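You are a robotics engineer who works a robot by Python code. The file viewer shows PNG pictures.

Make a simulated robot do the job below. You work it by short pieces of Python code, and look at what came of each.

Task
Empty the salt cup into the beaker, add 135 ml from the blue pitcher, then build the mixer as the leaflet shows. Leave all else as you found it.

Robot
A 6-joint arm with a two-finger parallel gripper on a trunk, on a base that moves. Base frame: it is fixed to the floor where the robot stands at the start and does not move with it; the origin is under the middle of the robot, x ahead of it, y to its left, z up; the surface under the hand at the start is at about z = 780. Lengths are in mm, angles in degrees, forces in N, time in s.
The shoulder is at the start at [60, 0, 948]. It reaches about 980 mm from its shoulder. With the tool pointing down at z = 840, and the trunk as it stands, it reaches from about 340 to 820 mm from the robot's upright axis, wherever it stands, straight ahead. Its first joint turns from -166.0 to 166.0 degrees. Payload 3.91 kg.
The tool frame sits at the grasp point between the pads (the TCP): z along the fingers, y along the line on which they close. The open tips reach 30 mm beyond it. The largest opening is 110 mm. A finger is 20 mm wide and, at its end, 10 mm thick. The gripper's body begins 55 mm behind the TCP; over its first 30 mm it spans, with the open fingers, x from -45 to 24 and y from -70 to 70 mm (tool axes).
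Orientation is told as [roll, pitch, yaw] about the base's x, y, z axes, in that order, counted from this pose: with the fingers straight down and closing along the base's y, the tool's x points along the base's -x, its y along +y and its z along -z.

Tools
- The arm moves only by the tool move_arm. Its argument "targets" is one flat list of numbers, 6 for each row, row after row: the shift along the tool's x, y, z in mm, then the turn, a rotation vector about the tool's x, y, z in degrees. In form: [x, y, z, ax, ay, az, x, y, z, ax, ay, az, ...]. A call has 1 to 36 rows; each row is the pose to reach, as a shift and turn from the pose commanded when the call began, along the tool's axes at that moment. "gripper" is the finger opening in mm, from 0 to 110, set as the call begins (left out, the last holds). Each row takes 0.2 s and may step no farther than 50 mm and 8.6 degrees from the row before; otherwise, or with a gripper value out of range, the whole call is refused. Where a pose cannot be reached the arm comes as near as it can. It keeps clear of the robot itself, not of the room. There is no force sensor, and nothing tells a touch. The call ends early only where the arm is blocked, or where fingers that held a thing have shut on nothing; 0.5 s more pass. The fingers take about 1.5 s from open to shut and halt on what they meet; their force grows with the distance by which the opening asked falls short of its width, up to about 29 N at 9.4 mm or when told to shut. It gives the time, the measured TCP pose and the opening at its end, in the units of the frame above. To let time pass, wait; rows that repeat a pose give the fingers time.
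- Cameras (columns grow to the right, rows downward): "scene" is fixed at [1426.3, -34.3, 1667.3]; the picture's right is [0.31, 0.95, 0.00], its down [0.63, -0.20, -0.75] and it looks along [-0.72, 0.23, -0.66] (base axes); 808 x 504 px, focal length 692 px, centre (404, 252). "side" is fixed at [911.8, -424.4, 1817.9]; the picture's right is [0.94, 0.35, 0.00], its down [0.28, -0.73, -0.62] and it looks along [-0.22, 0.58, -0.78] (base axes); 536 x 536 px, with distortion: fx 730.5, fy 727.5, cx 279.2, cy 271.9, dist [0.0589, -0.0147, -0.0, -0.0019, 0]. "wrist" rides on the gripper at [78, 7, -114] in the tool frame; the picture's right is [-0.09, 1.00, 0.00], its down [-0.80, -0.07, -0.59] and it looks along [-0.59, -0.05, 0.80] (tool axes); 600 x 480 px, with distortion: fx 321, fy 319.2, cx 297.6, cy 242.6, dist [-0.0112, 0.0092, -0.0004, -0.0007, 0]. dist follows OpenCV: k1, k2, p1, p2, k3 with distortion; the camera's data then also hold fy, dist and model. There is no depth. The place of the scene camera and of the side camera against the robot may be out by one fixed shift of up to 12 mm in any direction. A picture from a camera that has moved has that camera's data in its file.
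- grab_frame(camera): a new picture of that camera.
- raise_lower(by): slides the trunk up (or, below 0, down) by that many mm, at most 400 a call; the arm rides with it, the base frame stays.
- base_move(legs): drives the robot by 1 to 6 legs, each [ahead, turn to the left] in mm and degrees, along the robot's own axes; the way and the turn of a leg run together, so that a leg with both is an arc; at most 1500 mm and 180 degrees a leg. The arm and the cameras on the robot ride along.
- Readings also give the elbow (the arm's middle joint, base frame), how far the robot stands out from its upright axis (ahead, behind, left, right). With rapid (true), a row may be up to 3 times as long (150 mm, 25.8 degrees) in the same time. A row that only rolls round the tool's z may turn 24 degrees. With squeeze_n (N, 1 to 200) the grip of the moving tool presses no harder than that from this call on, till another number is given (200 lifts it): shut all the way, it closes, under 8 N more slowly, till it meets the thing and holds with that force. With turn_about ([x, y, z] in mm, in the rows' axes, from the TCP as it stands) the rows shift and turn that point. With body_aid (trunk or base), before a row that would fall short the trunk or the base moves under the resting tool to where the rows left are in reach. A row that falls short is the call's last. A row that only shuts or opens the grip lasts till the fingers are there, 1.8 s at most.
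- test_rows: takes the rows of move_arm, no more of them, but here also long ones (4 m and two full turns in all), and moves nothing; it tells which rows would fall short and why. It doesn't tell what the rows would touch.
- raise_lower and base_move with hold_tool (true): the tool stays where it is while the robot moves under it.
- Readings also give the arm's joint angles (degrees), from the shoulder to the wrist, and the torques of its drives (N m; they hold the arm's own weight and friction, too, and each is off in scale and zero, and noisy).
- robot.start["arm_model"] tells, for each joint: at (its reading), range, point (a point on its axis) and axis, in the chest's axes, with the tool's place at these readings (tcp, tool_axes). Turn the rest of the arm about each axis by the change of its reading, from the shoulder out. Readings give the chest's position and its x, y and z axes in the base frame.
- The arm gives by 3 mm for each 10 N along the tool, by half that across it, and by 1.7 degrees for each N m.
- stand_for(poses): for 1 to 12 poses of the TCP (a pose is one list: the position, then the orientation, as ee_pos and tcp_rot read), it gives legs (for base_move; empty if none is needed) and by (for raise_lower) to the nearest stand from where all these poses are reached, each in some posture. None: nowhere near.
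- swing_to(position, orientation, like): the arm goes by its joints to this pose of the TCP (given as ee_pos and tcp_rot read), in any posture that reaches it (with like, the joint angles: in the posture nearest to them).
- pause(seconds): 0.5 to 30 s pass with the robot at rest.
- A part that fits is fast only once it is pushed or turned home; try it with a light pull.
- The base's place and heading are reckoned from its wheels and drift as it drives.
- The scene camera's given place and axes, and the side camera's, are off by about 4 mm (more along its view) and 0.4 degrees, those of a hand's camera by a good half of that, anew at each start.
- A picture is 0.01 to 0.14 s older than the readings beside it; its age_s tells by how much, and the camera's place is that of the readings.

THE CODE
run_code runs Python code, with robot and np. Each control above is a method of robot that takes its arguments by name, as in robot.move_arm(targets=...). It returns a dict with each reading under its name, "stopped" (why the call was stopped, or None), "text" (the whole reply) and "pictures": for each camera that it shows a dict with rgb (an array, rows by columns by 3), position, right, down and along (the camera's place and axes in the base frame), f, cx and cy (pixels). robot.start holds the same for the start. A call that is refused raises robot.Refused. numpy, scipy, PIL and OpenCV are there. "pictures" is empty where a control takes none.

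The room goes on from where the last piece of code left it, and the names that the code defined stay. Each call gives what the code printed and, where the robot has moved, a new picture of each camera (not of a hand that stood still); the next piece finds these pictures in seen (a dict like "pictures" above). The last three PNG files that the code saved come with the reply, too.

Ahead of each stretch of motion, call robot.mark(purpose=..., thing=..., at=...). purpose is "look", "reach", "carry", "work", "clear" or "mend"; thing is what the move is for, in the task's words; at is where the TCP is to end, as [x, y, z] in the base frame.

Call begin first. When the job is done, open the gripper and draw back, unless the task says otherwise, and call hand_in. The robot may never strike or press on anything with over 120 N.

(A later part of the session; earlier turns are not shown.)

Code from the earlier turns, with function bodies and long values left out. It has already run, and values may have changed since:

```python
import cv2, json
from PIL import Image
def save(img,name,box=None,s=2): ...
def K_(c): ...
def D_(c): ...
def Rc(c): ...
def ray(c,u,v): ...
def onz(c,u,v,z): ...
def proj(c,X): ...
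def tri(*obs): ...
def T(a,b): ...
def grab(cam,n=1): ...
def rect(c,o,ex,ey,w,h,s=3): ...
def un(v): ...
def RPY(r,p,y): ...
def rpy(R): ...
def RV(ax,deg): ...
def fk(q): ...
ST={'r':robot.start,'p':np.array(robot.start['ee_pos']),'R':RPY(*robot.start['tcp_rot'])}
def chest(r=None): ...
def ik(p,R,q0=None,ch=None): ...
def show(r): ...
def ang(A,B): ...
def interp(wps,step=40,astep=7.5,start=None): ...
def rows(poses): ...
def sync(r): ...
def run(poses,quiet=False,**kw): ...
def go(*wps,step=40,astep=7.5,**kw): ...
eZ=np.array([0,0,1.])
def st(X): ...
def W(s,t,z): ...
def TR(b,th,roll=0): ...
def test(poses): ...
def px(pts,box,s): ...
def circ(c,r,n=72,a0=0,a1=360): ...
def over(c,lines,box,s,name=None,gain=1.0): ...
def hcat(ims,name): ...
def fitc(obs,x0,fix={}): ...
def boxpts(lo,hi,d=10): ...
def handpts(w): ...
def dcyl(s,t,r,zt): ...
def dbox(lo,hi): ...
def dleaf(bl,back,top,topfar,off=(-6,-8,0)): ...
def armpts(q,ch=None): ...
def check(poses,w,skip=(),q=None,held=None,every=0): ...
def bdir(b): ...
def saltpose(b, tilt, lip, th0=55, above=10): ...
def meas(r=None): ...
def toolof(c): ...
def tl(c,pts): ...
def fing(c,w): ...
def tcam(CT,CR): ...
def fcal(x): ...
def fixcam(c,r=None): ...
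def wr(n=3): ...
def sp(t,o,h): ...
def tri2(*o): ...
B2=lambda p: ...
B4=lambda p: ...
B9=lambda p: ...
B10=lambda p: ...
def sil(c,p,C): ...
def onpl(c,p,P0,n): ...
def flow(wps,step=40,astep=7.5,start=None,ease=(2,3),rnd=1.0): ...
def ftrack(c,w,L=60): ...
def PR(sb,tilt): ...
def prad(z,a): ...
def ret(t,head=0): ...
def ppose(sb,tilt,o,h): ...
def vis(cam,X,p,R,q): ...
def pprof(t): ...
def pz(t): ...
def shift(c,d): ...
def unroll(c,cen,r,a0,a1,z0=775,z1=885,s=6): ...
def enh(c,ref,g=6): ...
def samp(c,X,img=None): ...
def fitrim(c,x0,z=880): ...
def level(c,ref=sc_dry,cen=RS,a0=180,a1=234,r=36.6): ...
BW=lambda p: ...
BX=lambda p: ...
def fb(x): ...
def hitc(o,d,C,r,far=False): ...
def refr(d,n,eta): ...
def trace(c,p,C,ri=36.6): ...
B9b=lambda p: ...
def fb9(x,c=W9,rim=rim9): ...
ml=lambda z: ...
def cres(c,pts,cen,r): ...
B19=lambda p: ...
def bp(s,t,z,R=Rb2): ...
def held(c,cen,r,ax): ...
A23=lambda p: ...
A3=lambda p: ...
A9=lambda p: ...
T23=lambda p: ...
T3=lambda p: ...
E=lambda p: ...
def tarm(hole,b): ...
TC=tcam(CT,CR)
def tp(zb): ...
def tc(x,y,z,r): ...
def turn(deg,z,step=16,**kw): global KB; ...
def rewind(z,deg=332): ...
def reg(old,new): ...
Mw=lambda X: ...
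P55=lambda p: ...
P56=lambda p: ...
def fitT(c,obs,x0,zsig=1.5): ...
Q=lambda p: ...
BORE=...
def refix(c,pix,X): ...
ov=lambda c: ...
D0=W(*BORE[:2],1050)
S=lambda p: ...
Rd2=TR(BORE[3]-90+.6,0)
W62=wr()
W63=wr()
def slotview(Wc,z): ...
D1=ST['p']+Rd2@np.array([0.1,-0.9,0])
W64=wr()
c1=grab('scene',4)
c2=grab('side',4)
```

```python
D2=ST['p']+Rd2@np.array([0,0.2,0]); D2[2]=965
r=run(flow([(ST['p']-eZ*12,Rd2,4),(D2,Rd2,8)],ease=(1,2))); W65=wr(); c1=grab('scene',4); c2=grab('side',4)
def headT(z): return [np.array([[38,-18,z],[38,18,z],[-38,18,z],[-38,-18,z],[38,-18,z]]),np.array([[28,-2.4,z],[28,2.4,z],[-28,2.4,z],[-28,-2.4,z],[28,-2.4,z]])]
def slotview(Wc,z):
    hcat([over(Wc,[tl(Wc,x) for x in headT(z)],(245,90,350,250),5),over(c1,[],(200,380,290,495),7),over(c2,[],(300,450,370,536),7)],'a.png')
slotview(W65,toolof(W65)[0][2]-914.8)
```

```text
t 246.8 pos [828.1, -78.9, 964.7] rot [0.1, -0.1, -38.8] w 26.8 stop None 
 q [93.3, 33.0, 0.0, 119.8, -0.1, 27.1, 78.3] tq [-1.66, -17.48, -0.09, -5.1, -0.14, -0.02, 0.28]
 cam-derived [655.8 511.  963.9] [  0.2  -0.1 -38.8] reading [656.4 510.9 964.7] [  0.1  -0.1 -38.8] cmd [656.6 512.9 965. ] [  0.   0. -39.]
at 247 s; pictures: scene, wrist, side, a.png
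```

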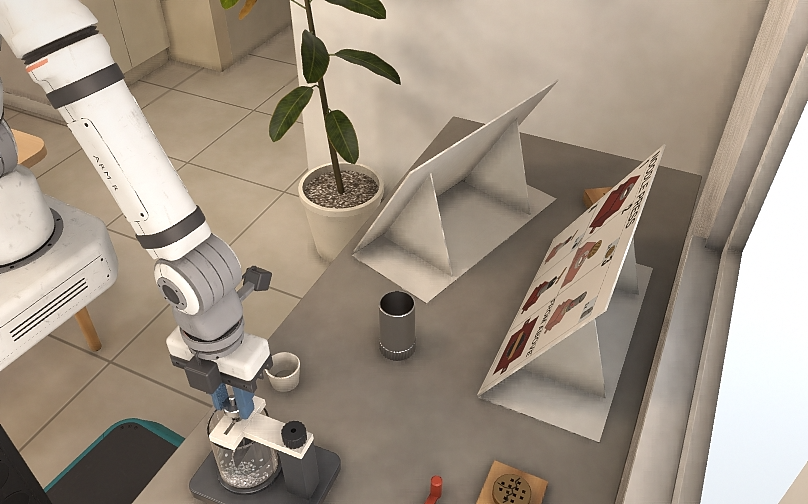

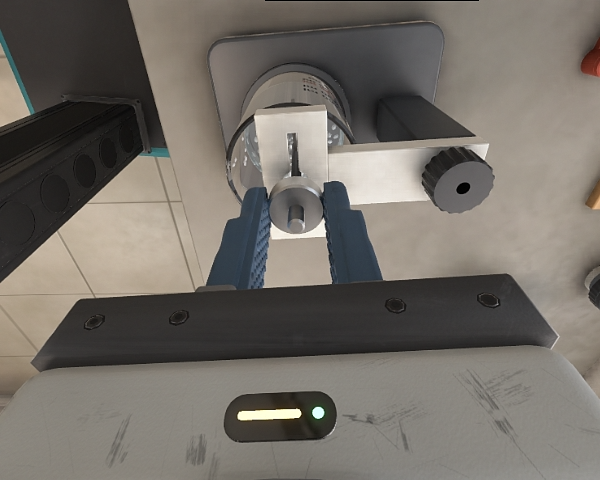

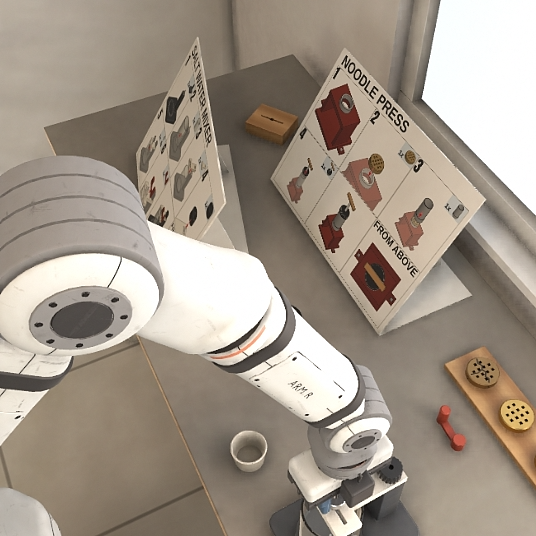

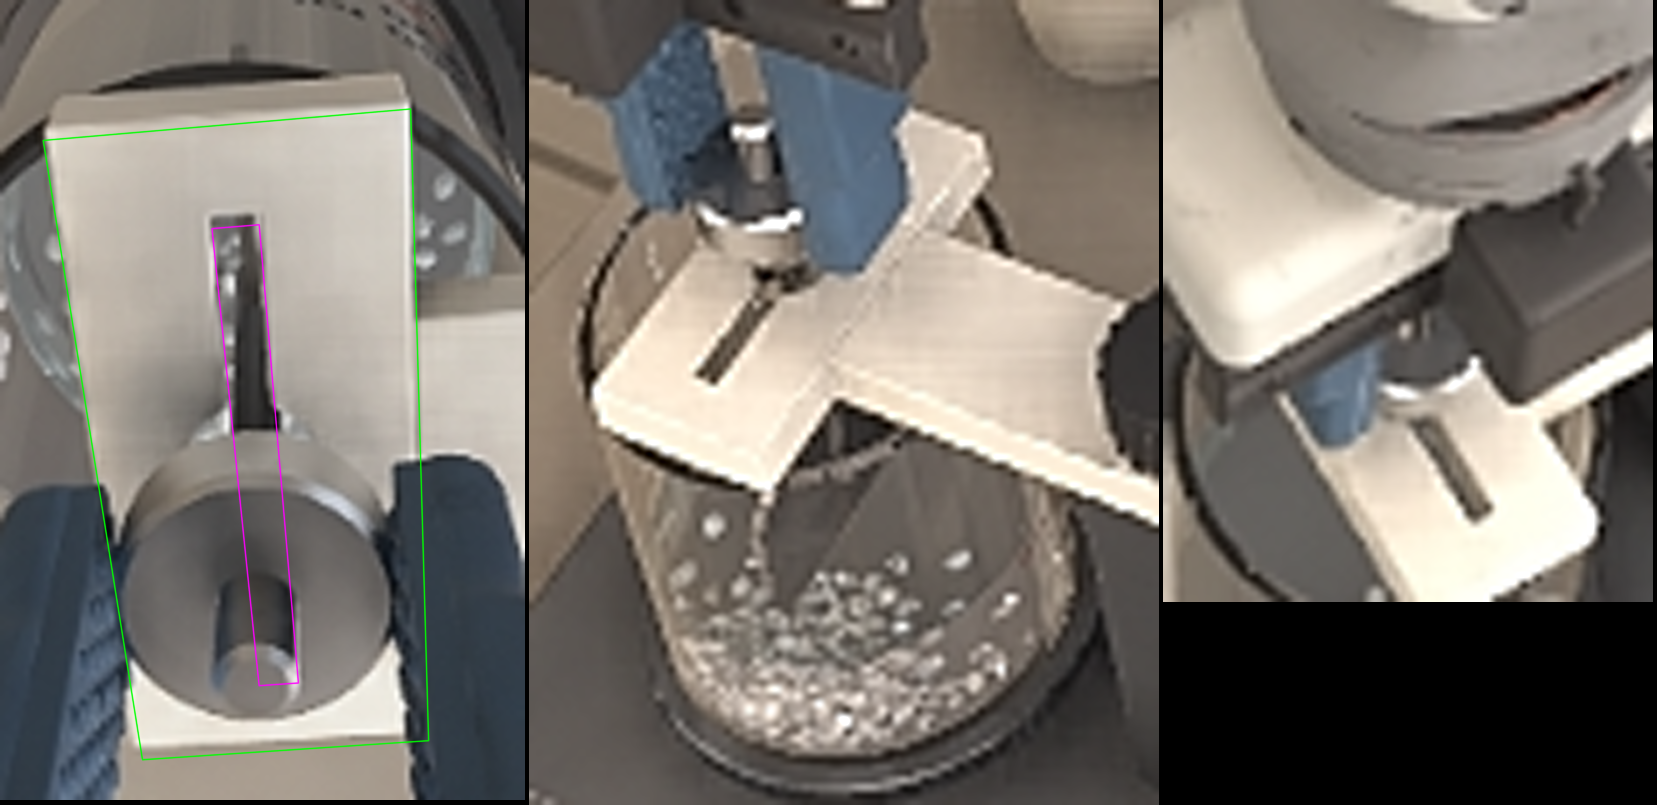

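```python
import inspect
print(st(ST['p']), ST['r']['ee_pos'], ST['r'].keys())
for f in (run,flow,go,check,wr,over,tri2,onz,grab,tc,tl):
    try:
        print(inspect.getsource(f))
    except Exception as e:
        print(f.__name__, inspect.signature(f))
Wc=wr()
save(Wc['rgb'],'w_now.png') if False else None
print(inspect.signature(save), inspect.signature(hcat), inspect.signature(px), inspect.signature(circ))
print(ST['r']['text'])
```

```text
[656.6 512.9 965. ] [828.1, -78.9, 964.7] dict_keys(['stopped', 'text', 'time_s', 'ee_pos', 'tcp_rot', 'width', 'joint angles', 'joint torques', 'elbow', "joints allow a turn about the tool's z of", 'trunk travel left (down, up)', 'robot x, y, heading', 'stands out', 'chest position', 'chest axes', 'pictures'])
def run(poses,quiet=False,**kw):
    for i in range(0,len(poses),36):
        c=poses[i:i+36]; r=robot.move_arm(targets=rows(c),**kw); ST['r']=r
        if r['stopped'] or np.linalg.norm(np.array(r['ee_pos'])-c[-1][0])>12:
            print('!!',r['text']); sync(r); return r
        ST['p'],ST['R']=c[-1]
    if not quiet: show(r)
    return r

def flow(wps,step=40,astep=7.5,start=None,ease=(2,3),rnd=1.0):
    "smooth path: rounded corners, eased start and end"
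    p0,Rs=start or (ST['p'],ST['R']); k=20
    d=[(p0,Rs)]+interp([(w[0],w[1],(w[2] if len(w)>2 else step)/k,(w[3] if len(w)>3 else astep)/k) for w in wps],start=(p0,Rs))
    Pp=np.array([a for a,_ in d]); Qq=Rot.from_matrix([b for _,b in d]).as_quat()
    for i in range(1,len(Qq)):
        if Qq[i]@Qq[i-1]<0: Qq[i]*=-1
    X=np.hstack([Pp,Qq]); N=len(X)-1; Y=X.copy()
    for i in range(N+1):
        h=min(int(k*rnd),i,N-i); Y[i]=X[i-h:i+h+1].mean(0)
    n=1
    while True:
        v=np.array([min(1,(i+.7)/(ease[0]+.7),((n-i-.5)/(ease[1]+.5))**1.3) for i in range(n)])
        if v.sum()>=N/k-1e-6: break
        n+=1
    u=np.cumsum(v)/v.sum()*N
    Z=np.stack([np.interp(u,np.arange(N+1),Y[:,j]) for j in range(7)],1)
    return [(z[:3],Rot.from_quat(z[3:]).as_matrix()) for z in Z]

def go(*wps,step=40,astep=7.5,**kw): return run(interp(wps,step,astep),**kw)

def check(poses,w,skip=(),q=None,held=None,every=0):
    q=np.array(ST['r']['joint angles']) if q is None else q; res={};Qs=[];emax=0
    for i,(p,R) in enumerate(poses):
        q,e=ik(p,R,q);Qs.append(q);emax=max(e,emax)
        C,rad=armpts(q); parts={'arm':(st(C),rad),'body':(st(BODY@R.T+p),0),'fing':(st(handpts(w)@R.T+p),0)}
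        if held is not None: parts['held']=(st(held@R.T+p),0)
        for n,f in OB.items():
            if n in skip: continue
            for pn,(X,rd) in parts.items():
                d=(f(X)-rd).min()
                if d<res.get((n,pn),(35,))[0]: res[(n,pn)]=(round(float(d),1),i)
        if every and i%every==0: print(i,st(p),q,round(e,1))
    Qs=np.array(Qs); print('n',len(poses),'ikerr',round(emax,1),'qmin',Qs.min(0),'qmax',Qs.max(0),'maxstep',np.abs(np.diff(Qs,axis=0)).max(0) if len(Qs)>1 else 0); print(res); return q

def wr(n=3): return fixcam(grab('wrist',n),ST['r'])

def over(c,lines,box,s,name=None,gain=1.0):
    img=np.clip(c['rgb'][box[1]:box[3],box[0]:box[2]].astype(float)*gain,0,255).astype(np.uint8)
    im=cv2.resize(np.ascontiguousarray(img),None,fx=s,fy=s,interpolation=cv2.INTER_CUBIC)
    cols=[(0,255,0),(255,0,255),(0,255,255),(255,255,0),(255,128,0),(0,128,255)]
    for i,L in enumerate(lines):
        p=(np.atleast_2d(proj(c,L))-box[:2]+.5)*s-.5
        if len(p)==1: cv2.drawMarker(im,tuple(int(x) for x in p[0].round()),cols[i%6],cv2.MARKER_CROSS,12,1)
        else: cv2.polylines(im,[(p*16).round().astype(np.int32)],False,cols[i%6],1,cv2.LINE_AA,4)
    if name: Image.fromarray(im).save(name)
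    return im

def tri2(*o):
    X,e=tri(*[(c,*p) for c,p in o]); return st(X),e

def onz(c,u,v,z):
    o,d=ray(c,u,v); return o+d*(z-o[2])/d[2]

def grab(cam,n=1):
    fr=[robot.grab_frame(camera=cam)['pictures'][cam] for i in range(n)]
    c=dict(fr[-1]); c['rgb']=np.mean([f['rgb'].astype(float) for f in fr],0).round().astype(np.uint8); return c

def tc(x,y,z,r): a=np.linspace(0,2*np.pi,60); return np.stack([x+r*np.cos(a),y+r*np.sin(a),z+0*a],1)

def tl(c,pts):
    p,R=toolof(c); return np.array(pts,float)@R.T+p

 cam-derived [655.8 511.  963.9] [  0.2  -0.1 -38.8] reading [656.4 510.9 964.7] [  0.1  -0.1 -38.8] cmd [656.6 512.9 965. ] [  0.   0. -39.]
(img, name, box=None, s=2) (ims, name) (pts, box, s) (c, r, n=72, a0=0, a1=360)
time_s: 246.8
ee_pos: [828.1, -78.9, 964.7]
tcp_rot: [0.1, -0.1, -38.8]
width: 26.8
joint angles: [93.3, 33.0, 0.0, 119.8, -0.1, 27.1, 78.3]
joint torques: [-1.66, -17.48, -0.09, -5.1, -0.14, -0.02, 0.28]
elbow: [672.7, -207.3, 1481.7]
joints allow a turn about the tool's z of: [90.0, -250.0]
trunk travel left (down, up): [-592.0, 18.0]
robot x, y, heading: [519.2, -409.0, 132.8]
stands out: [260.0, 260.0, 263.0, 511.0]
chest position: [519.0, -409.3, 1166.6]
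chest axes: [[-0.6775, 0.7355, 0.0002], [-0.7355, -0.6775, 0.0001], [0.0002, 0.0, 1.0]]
at 247 s; pictures: none, as the robot has not moved
```

```python
Wc=wr(5)
b=W(*BORE[:3])
im=over(Wc,[circ(b,7.5),tl(Wc,tc(0,0,21.5,14)),tl(Wc,tc(0,0,43.5,7))],[200,120,400,320],4,'a.png')
S=grab('scene',3);D=grab('side',3)
save(S['rgb'],'s.png',None,2); save(D['rgb'],'d.png',None,2)
```

```text
cam-derived [655.8 511.  963.9] [  0.2  -0.1 -38.8] reading [656.4 510.9 964.7] [  0.1  -0.1 -38.8] cmd [656.6 512.9 965. ] [  0.   0. -39.]
at 247 s; pictures: a.png, s.png, d.png
```

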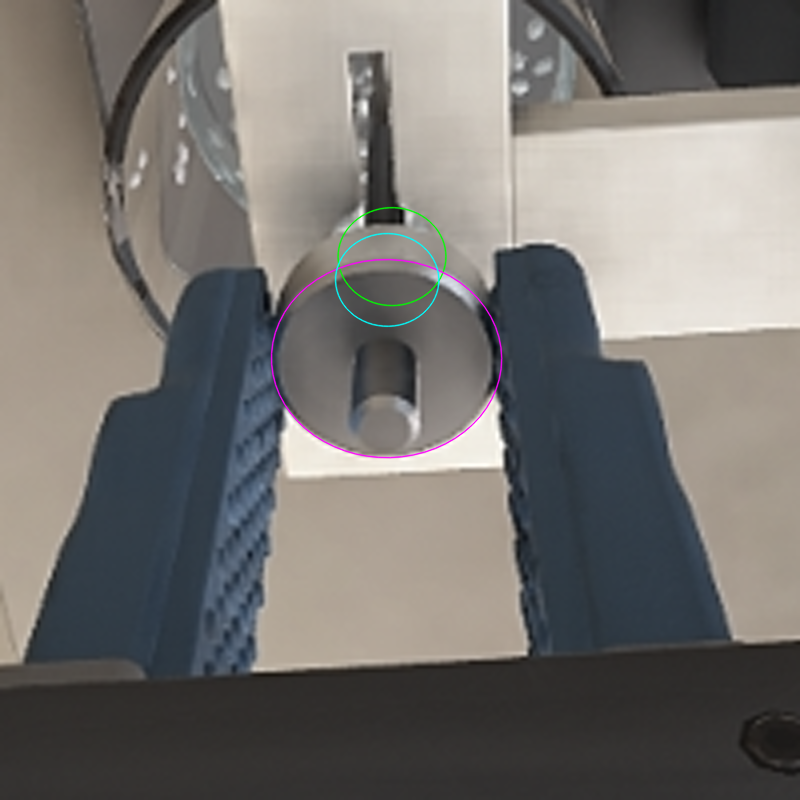

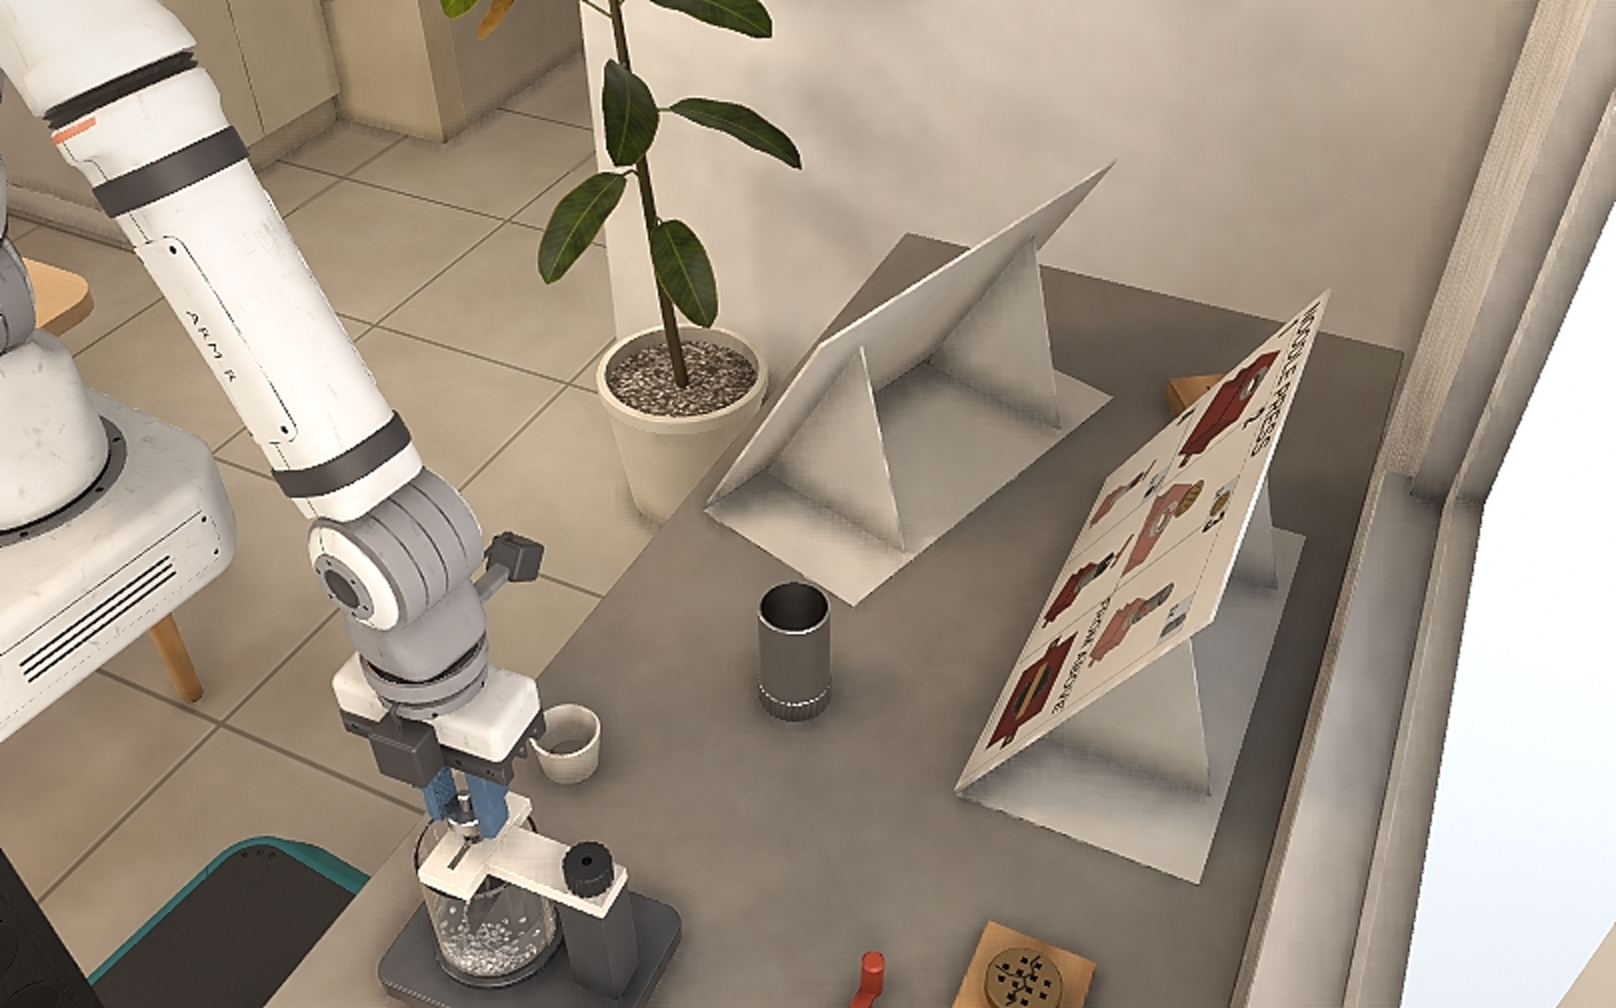

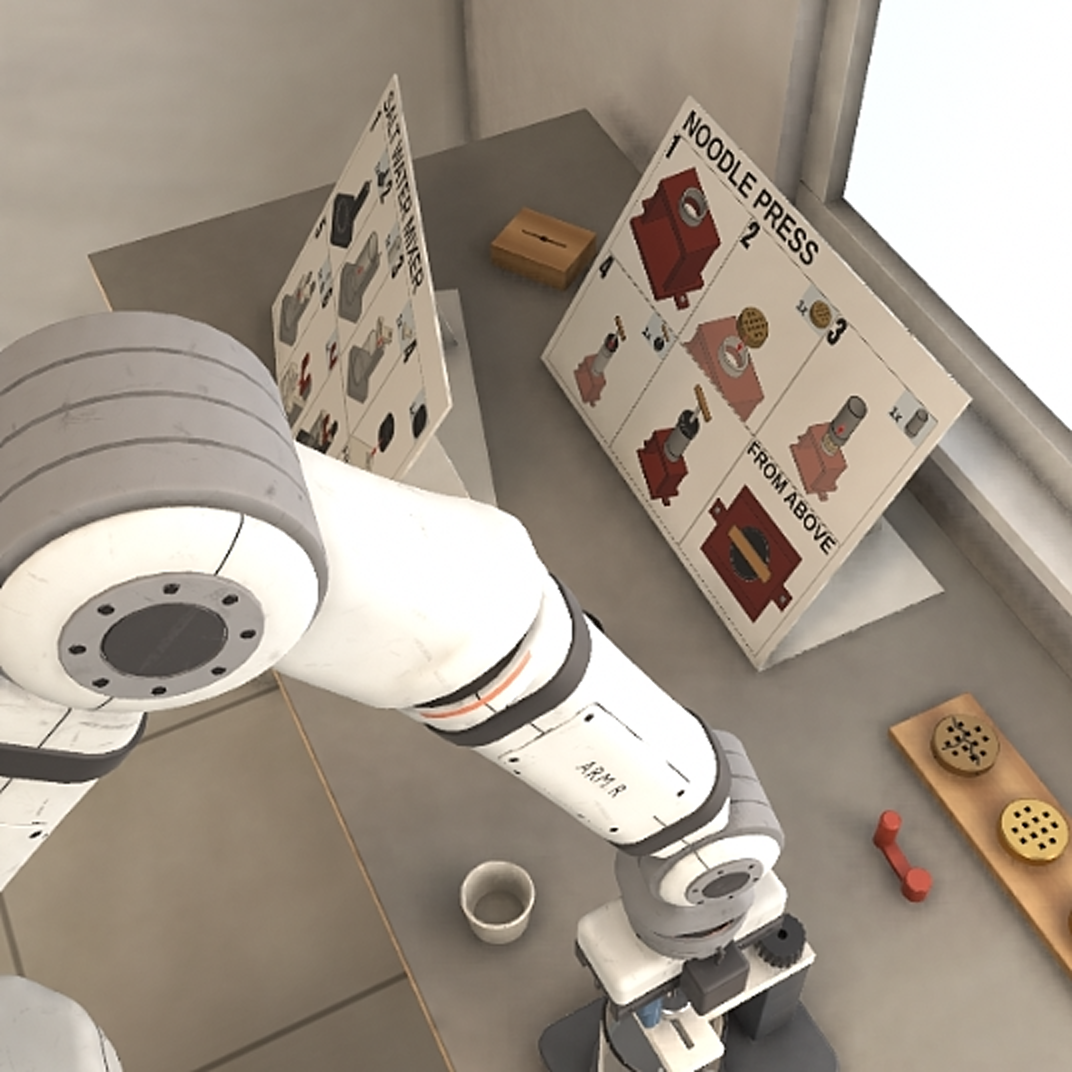

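```python
p1=ST['p']+Rd2@np.array([0.5,-0.2,0]); p1[2]=947.5
robot.mark(purpose='carry',thing='paddle',at=[float(x) for x in p1])
r=run(flow([(p1,Rd2,4)],ease=(1,2)))
print(r['joint torques'],r['width'])
Wc=wr(5)
im=over(Wc,[tl(Wc,tc(0,0,21.5,14))],[200,140,400,340],4,'a.png')
```

```text
t 248.6 pos [827.8, -76.2, 946.8] rot [0.0, -0.1, -38.8] w 26.8 stop None 
 q [93.1, 35.5, 0.0, 119.5, -0.3, 25.0, 78.5] tq [-2.45, -18.23, 0.63, -5.48, -0.16, -0.64, 0.24]
[-2.45, -18.23, 0.63, -5.48, -0.16, -0.64, 0.24] 26.8
 cam-derived [653.5 511.8 944.9] [  0.1  -0.1 -38.8] reading [654.4 512.7 946.8] [  0.   -0.1 -38.8] cmd [656.1 512.7 947.5] [  0.   0. -39.]
at 249 s; pictures: scene, wrist, side, a.png
```

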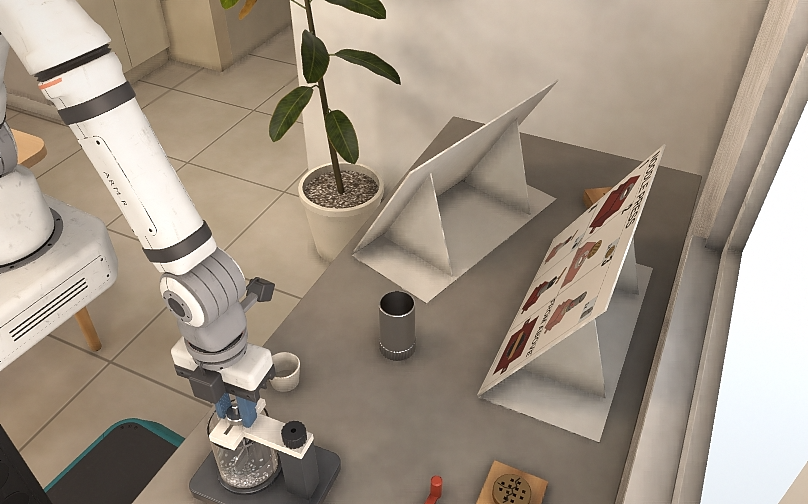

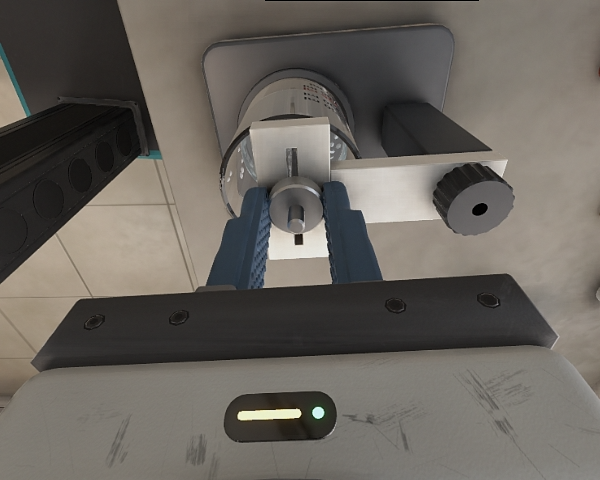

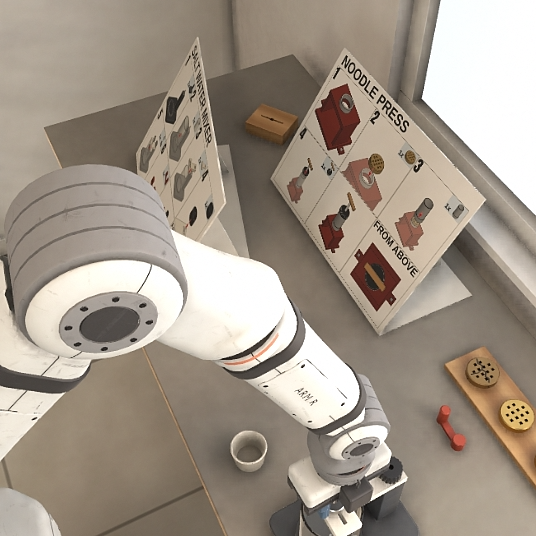

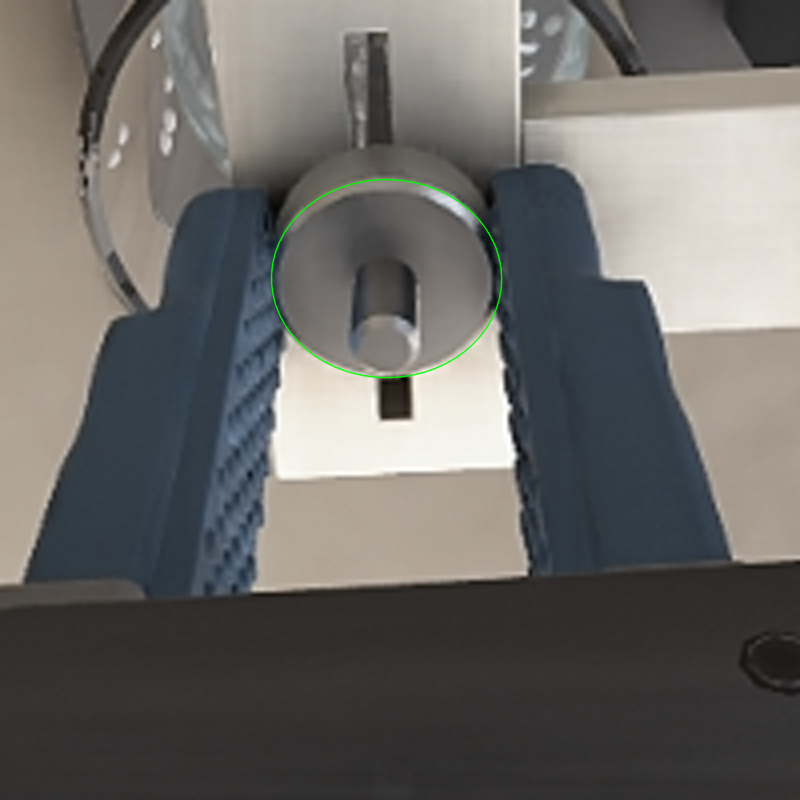

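```python
W70=Wc
p1=ST['p'].copy(); p1[2]=941.0
robot.mark(purpose='work',thing='paddle',at=[float(x) for x in p1])
r=run(flow([(p1,Rd2,3)],ease=(0,1)))
W71=wr(5)
a=over(W70,[tl(W70,tc(0,0,21.5,14))],[200,110,400,310],4); b_=over(W71,[tl(W71,tc(0,0,21.5,14))],[200,110,400,310],4); hcat([a,b_],'a.png')
```

```text
t 249.7 pos [827.8, -76.3, 946.5] rot [0.0, 0.0, -38.8] w 26.8 stop None 
 q [93.2, 35.7, 0.0, 119.4, 0.0, 24.9, 78.3] tq [0.17, -10.87, 0.6, -1.26, -0.22, -0.33, 0.19]
 cam-derived [653.6 511.7 944.7] [  0.1   0.  -38.8] reading [654.4 512.6 946.5] [  0.    0.  -38.8] cmd [656.1 512.7 941. ] [  0.   0. -39.]
at 250 s; pictures: scene, wrist, side, a.png
```

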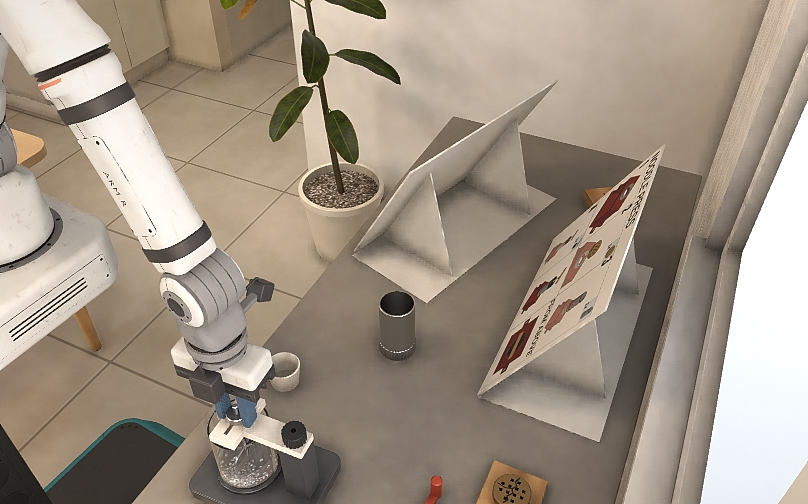

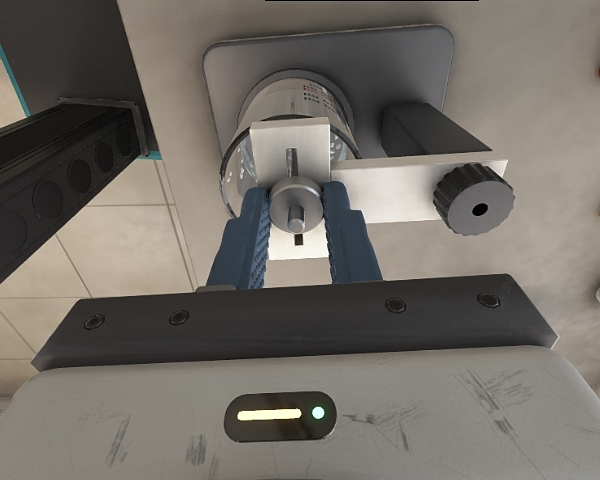

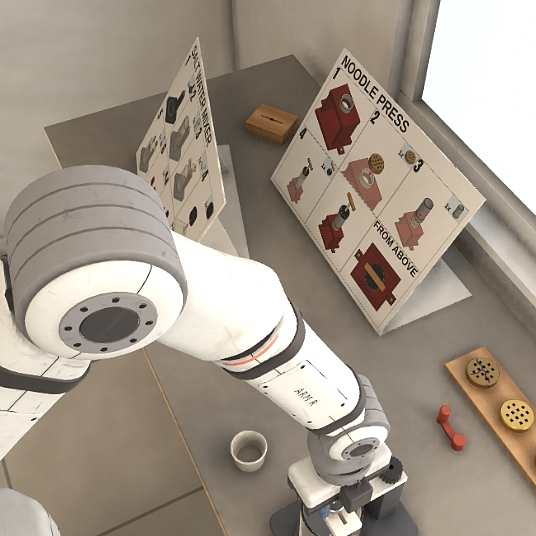

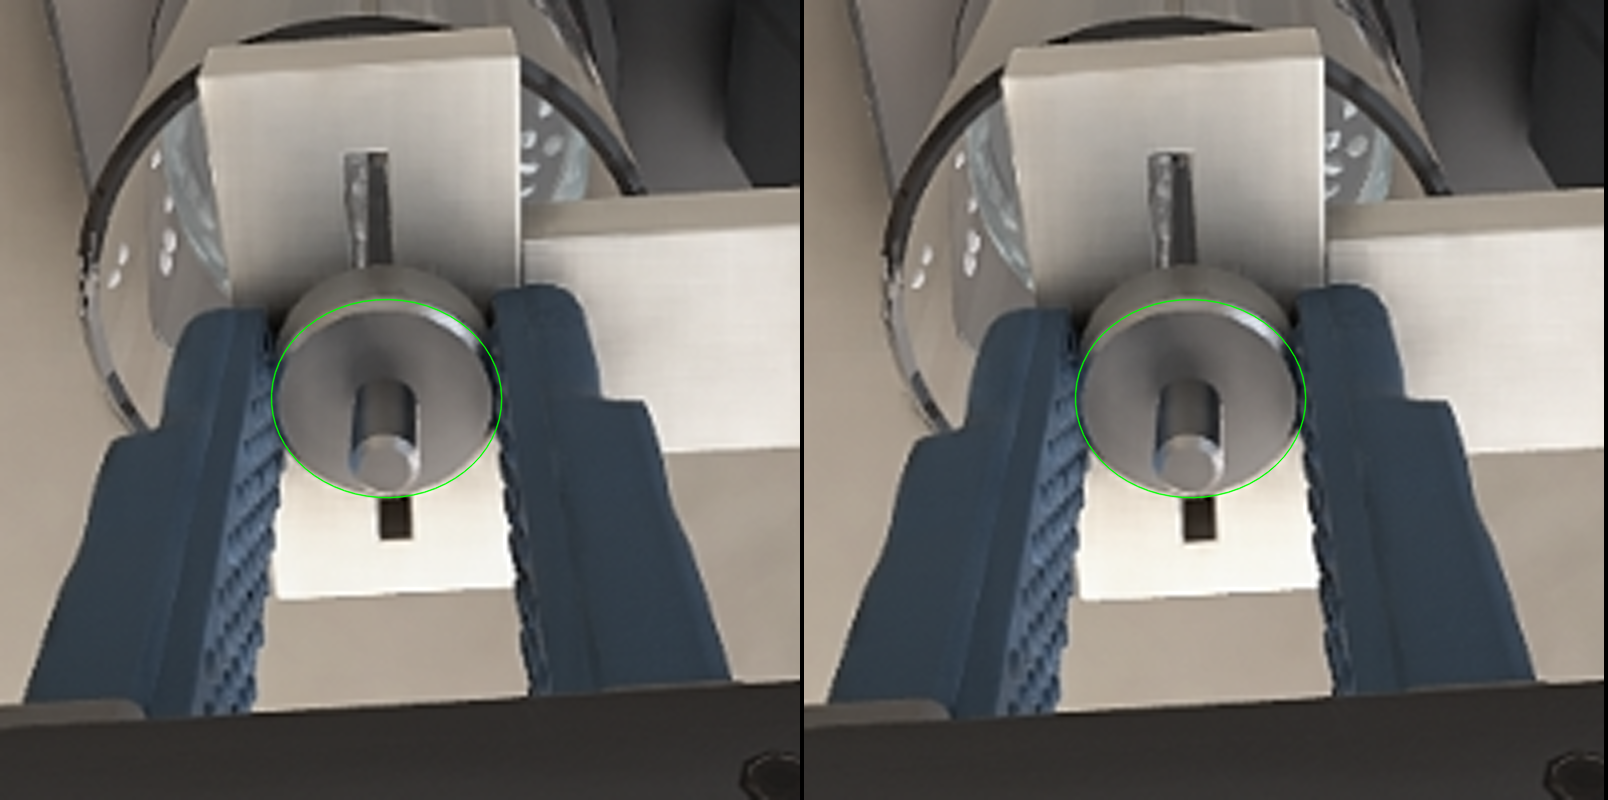

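```python
S1=grab('scene',5)
p1=ST['p'].copy(); p1[2]=949.8
robot.mark(purpose='work',thing='paddle',at=[float(x) for x in p1])
r=run(flow([(p1,Rd2,4)],ease=(0,1)))
W72=wr(5); S2=grab('scene',5)
a=over(W71,[tl(W71,tc(0,0,21.5,14))],[200,110,400,310],4); b_=over(W72,[tl(W72,tc(0,0,21.5,14))],[200,110,400,310],4); hcat([a,b_],'a.png')
hcat([over(S1,[],[195,380,275,460],9),over(S2,[],[195,380,275,460],9)],'b.png')
```

```text
t 250.8 pos [828.3, -77.4, 948.9] rot [0.1, -0.1, -38.8] w 26.8 stop None 
 q [93.2, 35.0, 0.0, 119.7, -0.2, 25.1, 78.4] tq [-1.46, -18.81, 0.21, -4.36, -0.08, -0.01, 0.22]
 cam-derived [654.  510.1 948.1] [  0.2   0.  -38.8] reading [655.6 512.2 948.9] [  0.1  -0.1 -38.8] cmd [656.1 512.7 949.8] [  0.   0. -39.]
at 251 s; pictures: scene, wrist, side, a.png, b.png
```

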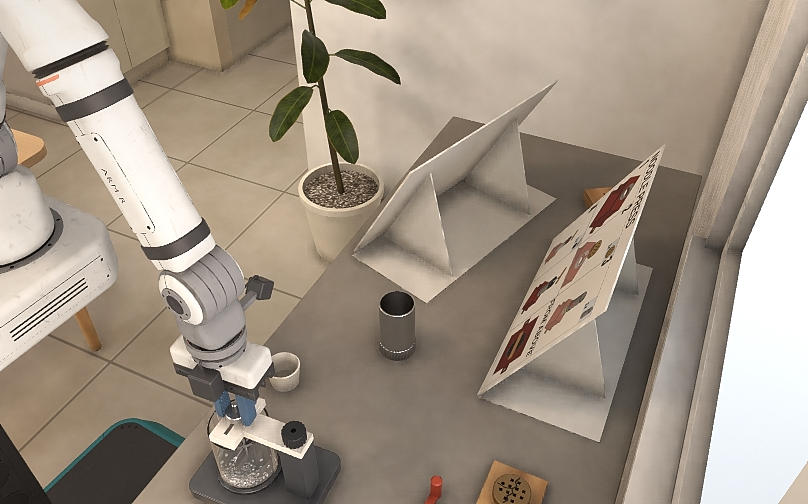

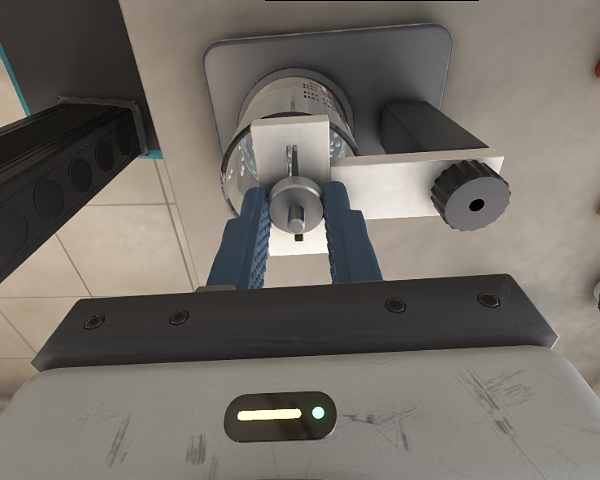

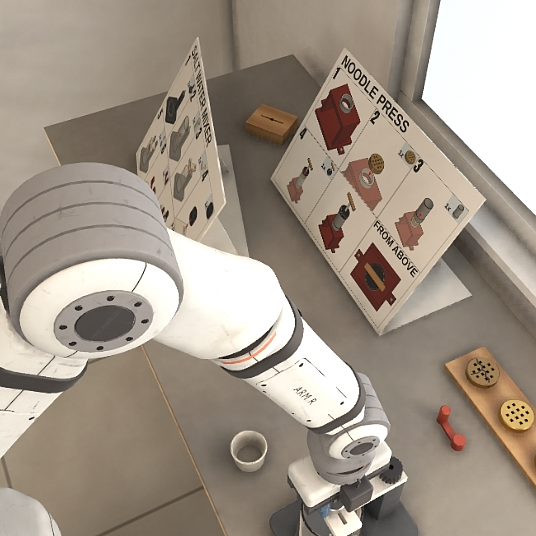

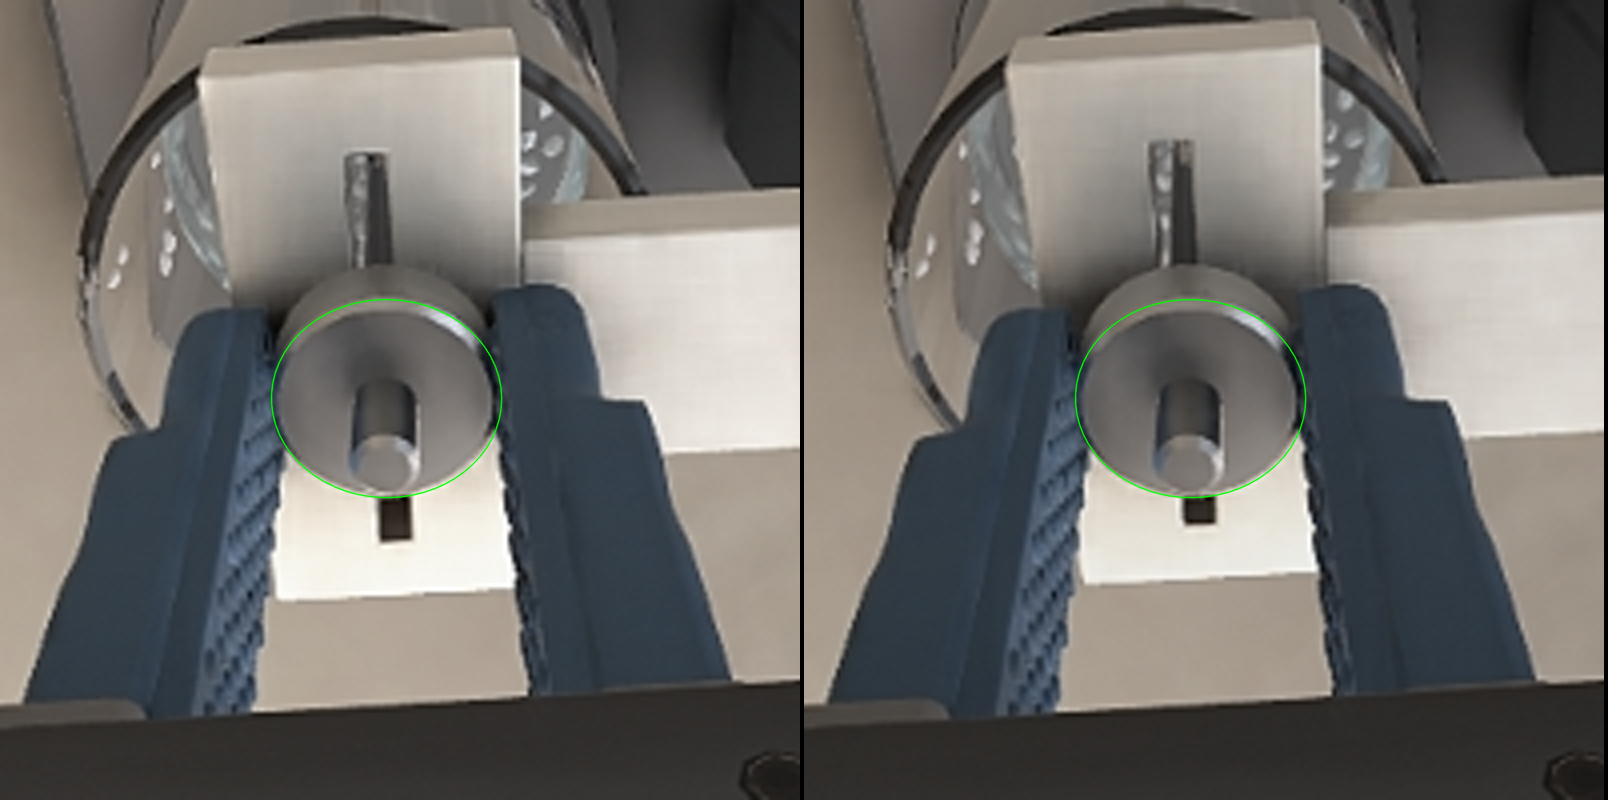

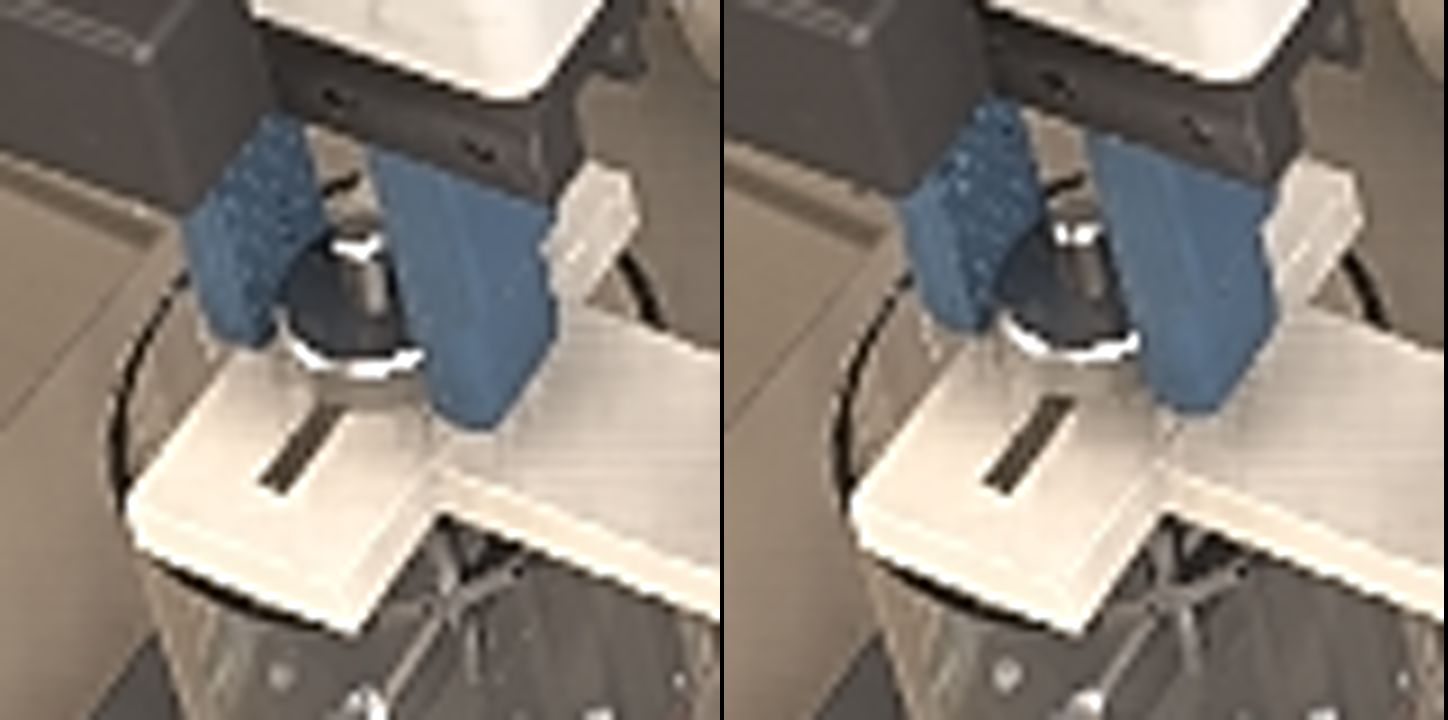

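```python
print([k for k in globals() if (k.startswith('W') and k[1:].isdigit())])
import glob,os
print(sorted(glob.glob('*.png'),key=os.path.getmtime))
a=over(W71,[],[262,140,332,250],10,gain=1.2); b_=over(W72,[],[262,140,332,250],10,gain=1.2); hcat([a,b_],'a.png')
```

```text
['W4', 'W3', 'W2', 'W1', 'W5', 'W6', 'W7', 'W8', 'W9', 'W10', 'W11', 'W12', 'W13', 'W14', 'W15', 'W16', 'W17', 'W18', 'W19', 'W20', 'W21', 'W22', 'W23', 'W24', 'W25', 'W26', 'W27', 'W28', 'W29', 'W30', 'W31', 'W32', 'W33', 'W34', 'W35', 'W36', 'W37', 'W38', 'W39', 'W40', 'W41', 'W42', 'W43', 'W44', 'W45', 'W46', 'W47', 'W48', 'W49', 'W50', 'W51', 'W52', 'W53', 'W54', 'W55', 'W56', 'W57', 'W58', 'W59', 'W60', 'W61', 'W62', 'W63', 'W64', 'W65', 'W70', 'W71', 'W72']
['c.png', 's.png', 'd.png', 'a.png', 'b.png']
at 251 s; pictures: a.png
```

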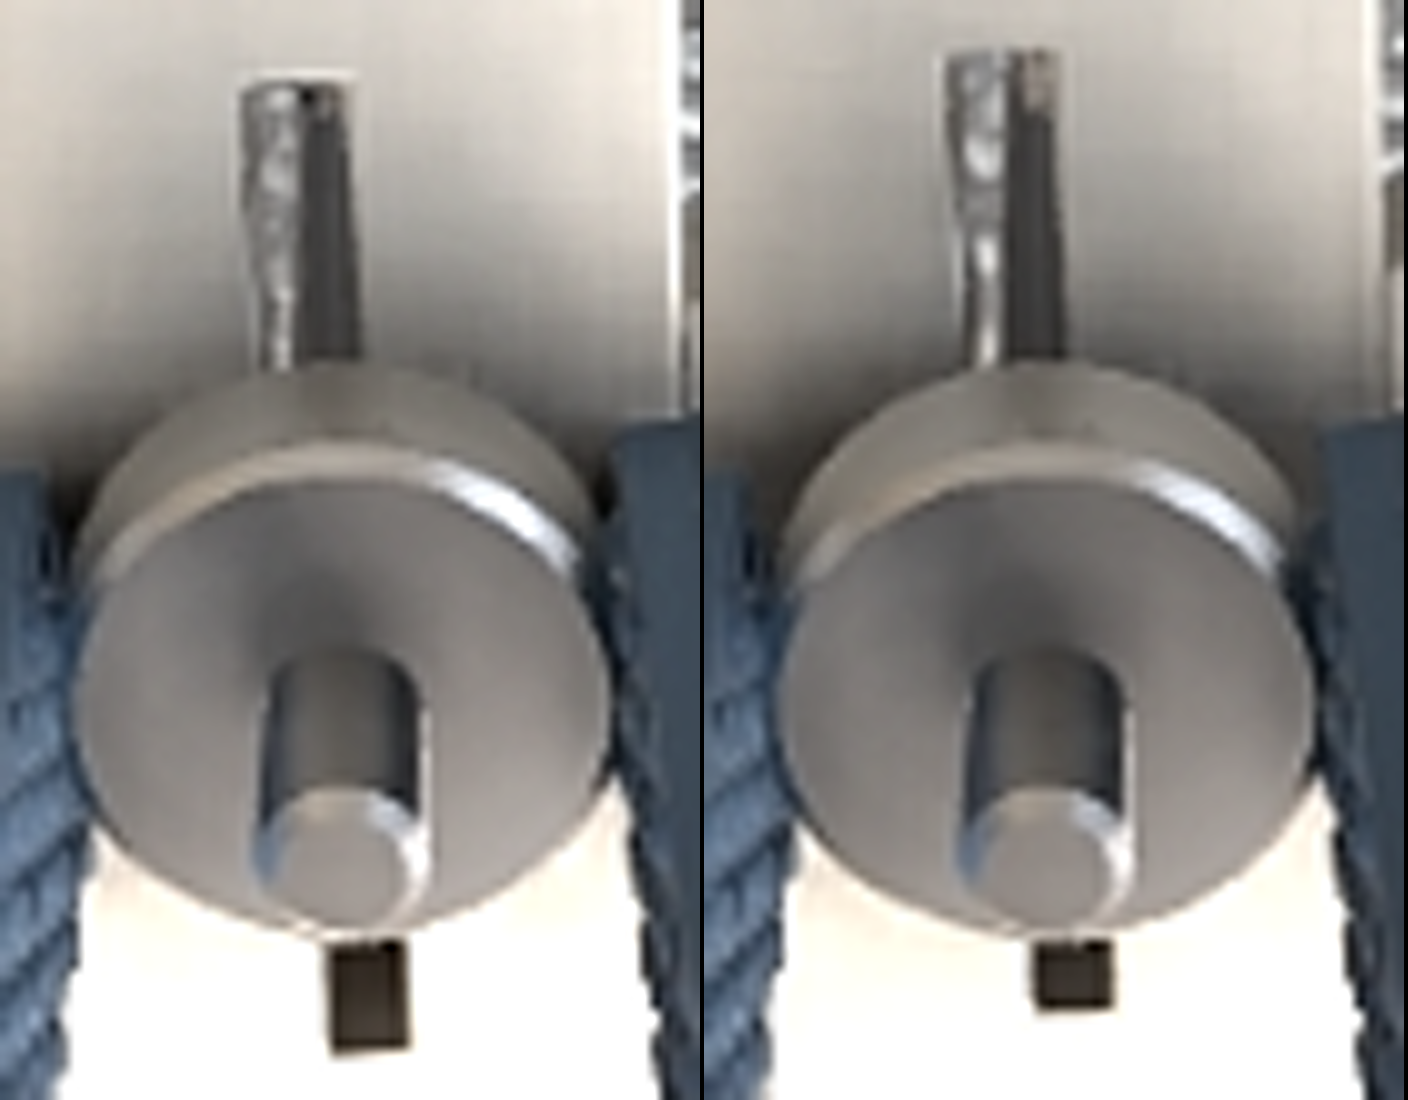

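```python
box=[262,140,332,250]
P=lambda u,v:px((u,v),box,10)
for z in (30,31,32,33,34,35):
    a=onz(TC,*P(294,83),z); b=onz(TC,*P(372,1054),z); print('slot',z,((a+b)/2).round(2),np.linalg.norm(a-b).round(1))
for z in (21,22,23,24):
    a=onz(TC,*P(345,477),z); b=onz(TC,*P(345,932),z); l=onz(TC,*P(82,705),z); r_=onz(TC,*P(605,705),z); print('collar top',z,((a+b)/2).round(2),np.linalg.norm(a-b).round(1),((l+r_)/2).round(2),np.linalg.norm(l-r_).round(1))
for z in (22,23,24,25): print('side top',z,onz(TC,*P(338,445),z).round(2))
for z in (29,30,31,32): print('side bottom',z,onz(TC,*P(335,360),z).round(2))
for z in (21,22,23,24): print('pin base',z,onz(TC,*P(345,650),z).round(2))
for z in (8,9,10,11,12,13):
    a=onz(TC,*P(343,812),z); b=onz(TC,*P(343,932),z); l=onz(TC,*P(255,855),z); r_=onz(TC,*P(432,855),z); print('pin top',z,((a+b)/2).round(2),np.linalg.norm(a-b).round(1),((l+r_)/2).round(2),np.linalg.norm(l-r_).round(1))
ks=[k for k in globals() if (k.startswith('W') and k[1:].isdigit())]
th=[]
for k in ks:
    im=cv2.resize(globals()[k]['rgb'],(200,160)).copy(); cv2.putText(im,k,(3,150),0,0.6,(255,255,0),2); th.append(im)
while len(th)%9: th.append(np.zeros_like(th[0]))
Image.fromarray(np.vstack([np.hstack(th[i:i+9]) for i in range(0,len(th),9)])).save('a.png')
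```

```text
slot 30 [ 0.4 -0.5 30. ] 55.8
slot 31 [-0.2 -0.5 31. ] 56.2
slot 32 [-0.7 -0.6 32. ] 56.6
slot 33 [-1.3 -0.6 33. ] 57.0
slot 34 [-1.8 -0.7 34. ] 57.4
slot 35 [-2.4 -0.7 35. ] 57.8
collar top 21 [-0.1 -0.1 21. ] 25.7 [ 0.5 -0.1 21. ] 25.4
collar top 22 [-0.7 -0.1 22. ] 25.9 [-0.1 -0.1 22. ] 25.5
collar top 23 [-1.3 -0.2 23. ] 26.1 [-0.6 -0.2 23. ] 25.7
collar top 24 [-1.9 -0.2 24. ] 26.3 [-1.2 -0.2 24. ] 25.9
side top 22 [13.9  0.8 22. ]
side top 23 [13.4  0.8 23. ]
side top 24 [12.9  0.7 24. ]
side top 25 [12.4  0.7 25. ]
side bottom 29 [15.   0.7 29. ]
side bottom 30 [14.5  0.7 30. ]
side bottom 31 [14.1  0.6 31. ]
side bottom 32 [13.6  0.6 32. ]
pin base 21 [ 3.6  0.3 21. ]
pin base 22 [ 3.   0.2 22. ]
pin base 23 [ 2.5  0.1 23. ]
pin base 24 [ 1.9  0.1 24. ]
pin top 8 [-0.6 -0.1  8. ] 6.6 [ 0.3 -0.   8. ] 8.0
pin top 9 [-1.3 -0.2  9. ] 6.6 [-0.3 -0.1  9. ] 8.1
pin top 10 [-2.  -0.3 10. ] 6.7 [-1.  -0.2 10. ] 8.1
pin top 11 [-2.6 -0.3 11. ] 6.7 [-1.6 -0.2 11. ] 8.2
pin top 12 [-3.3 -0.4 12. ] 6.8 [-2.3 -0.3 12. ] 8.3
pin top 13 [-3.9 -0.5 13. ] 6.8 [-2.9 -0.3 13. ] 8.3
at 251 s; pictures: a.png
```

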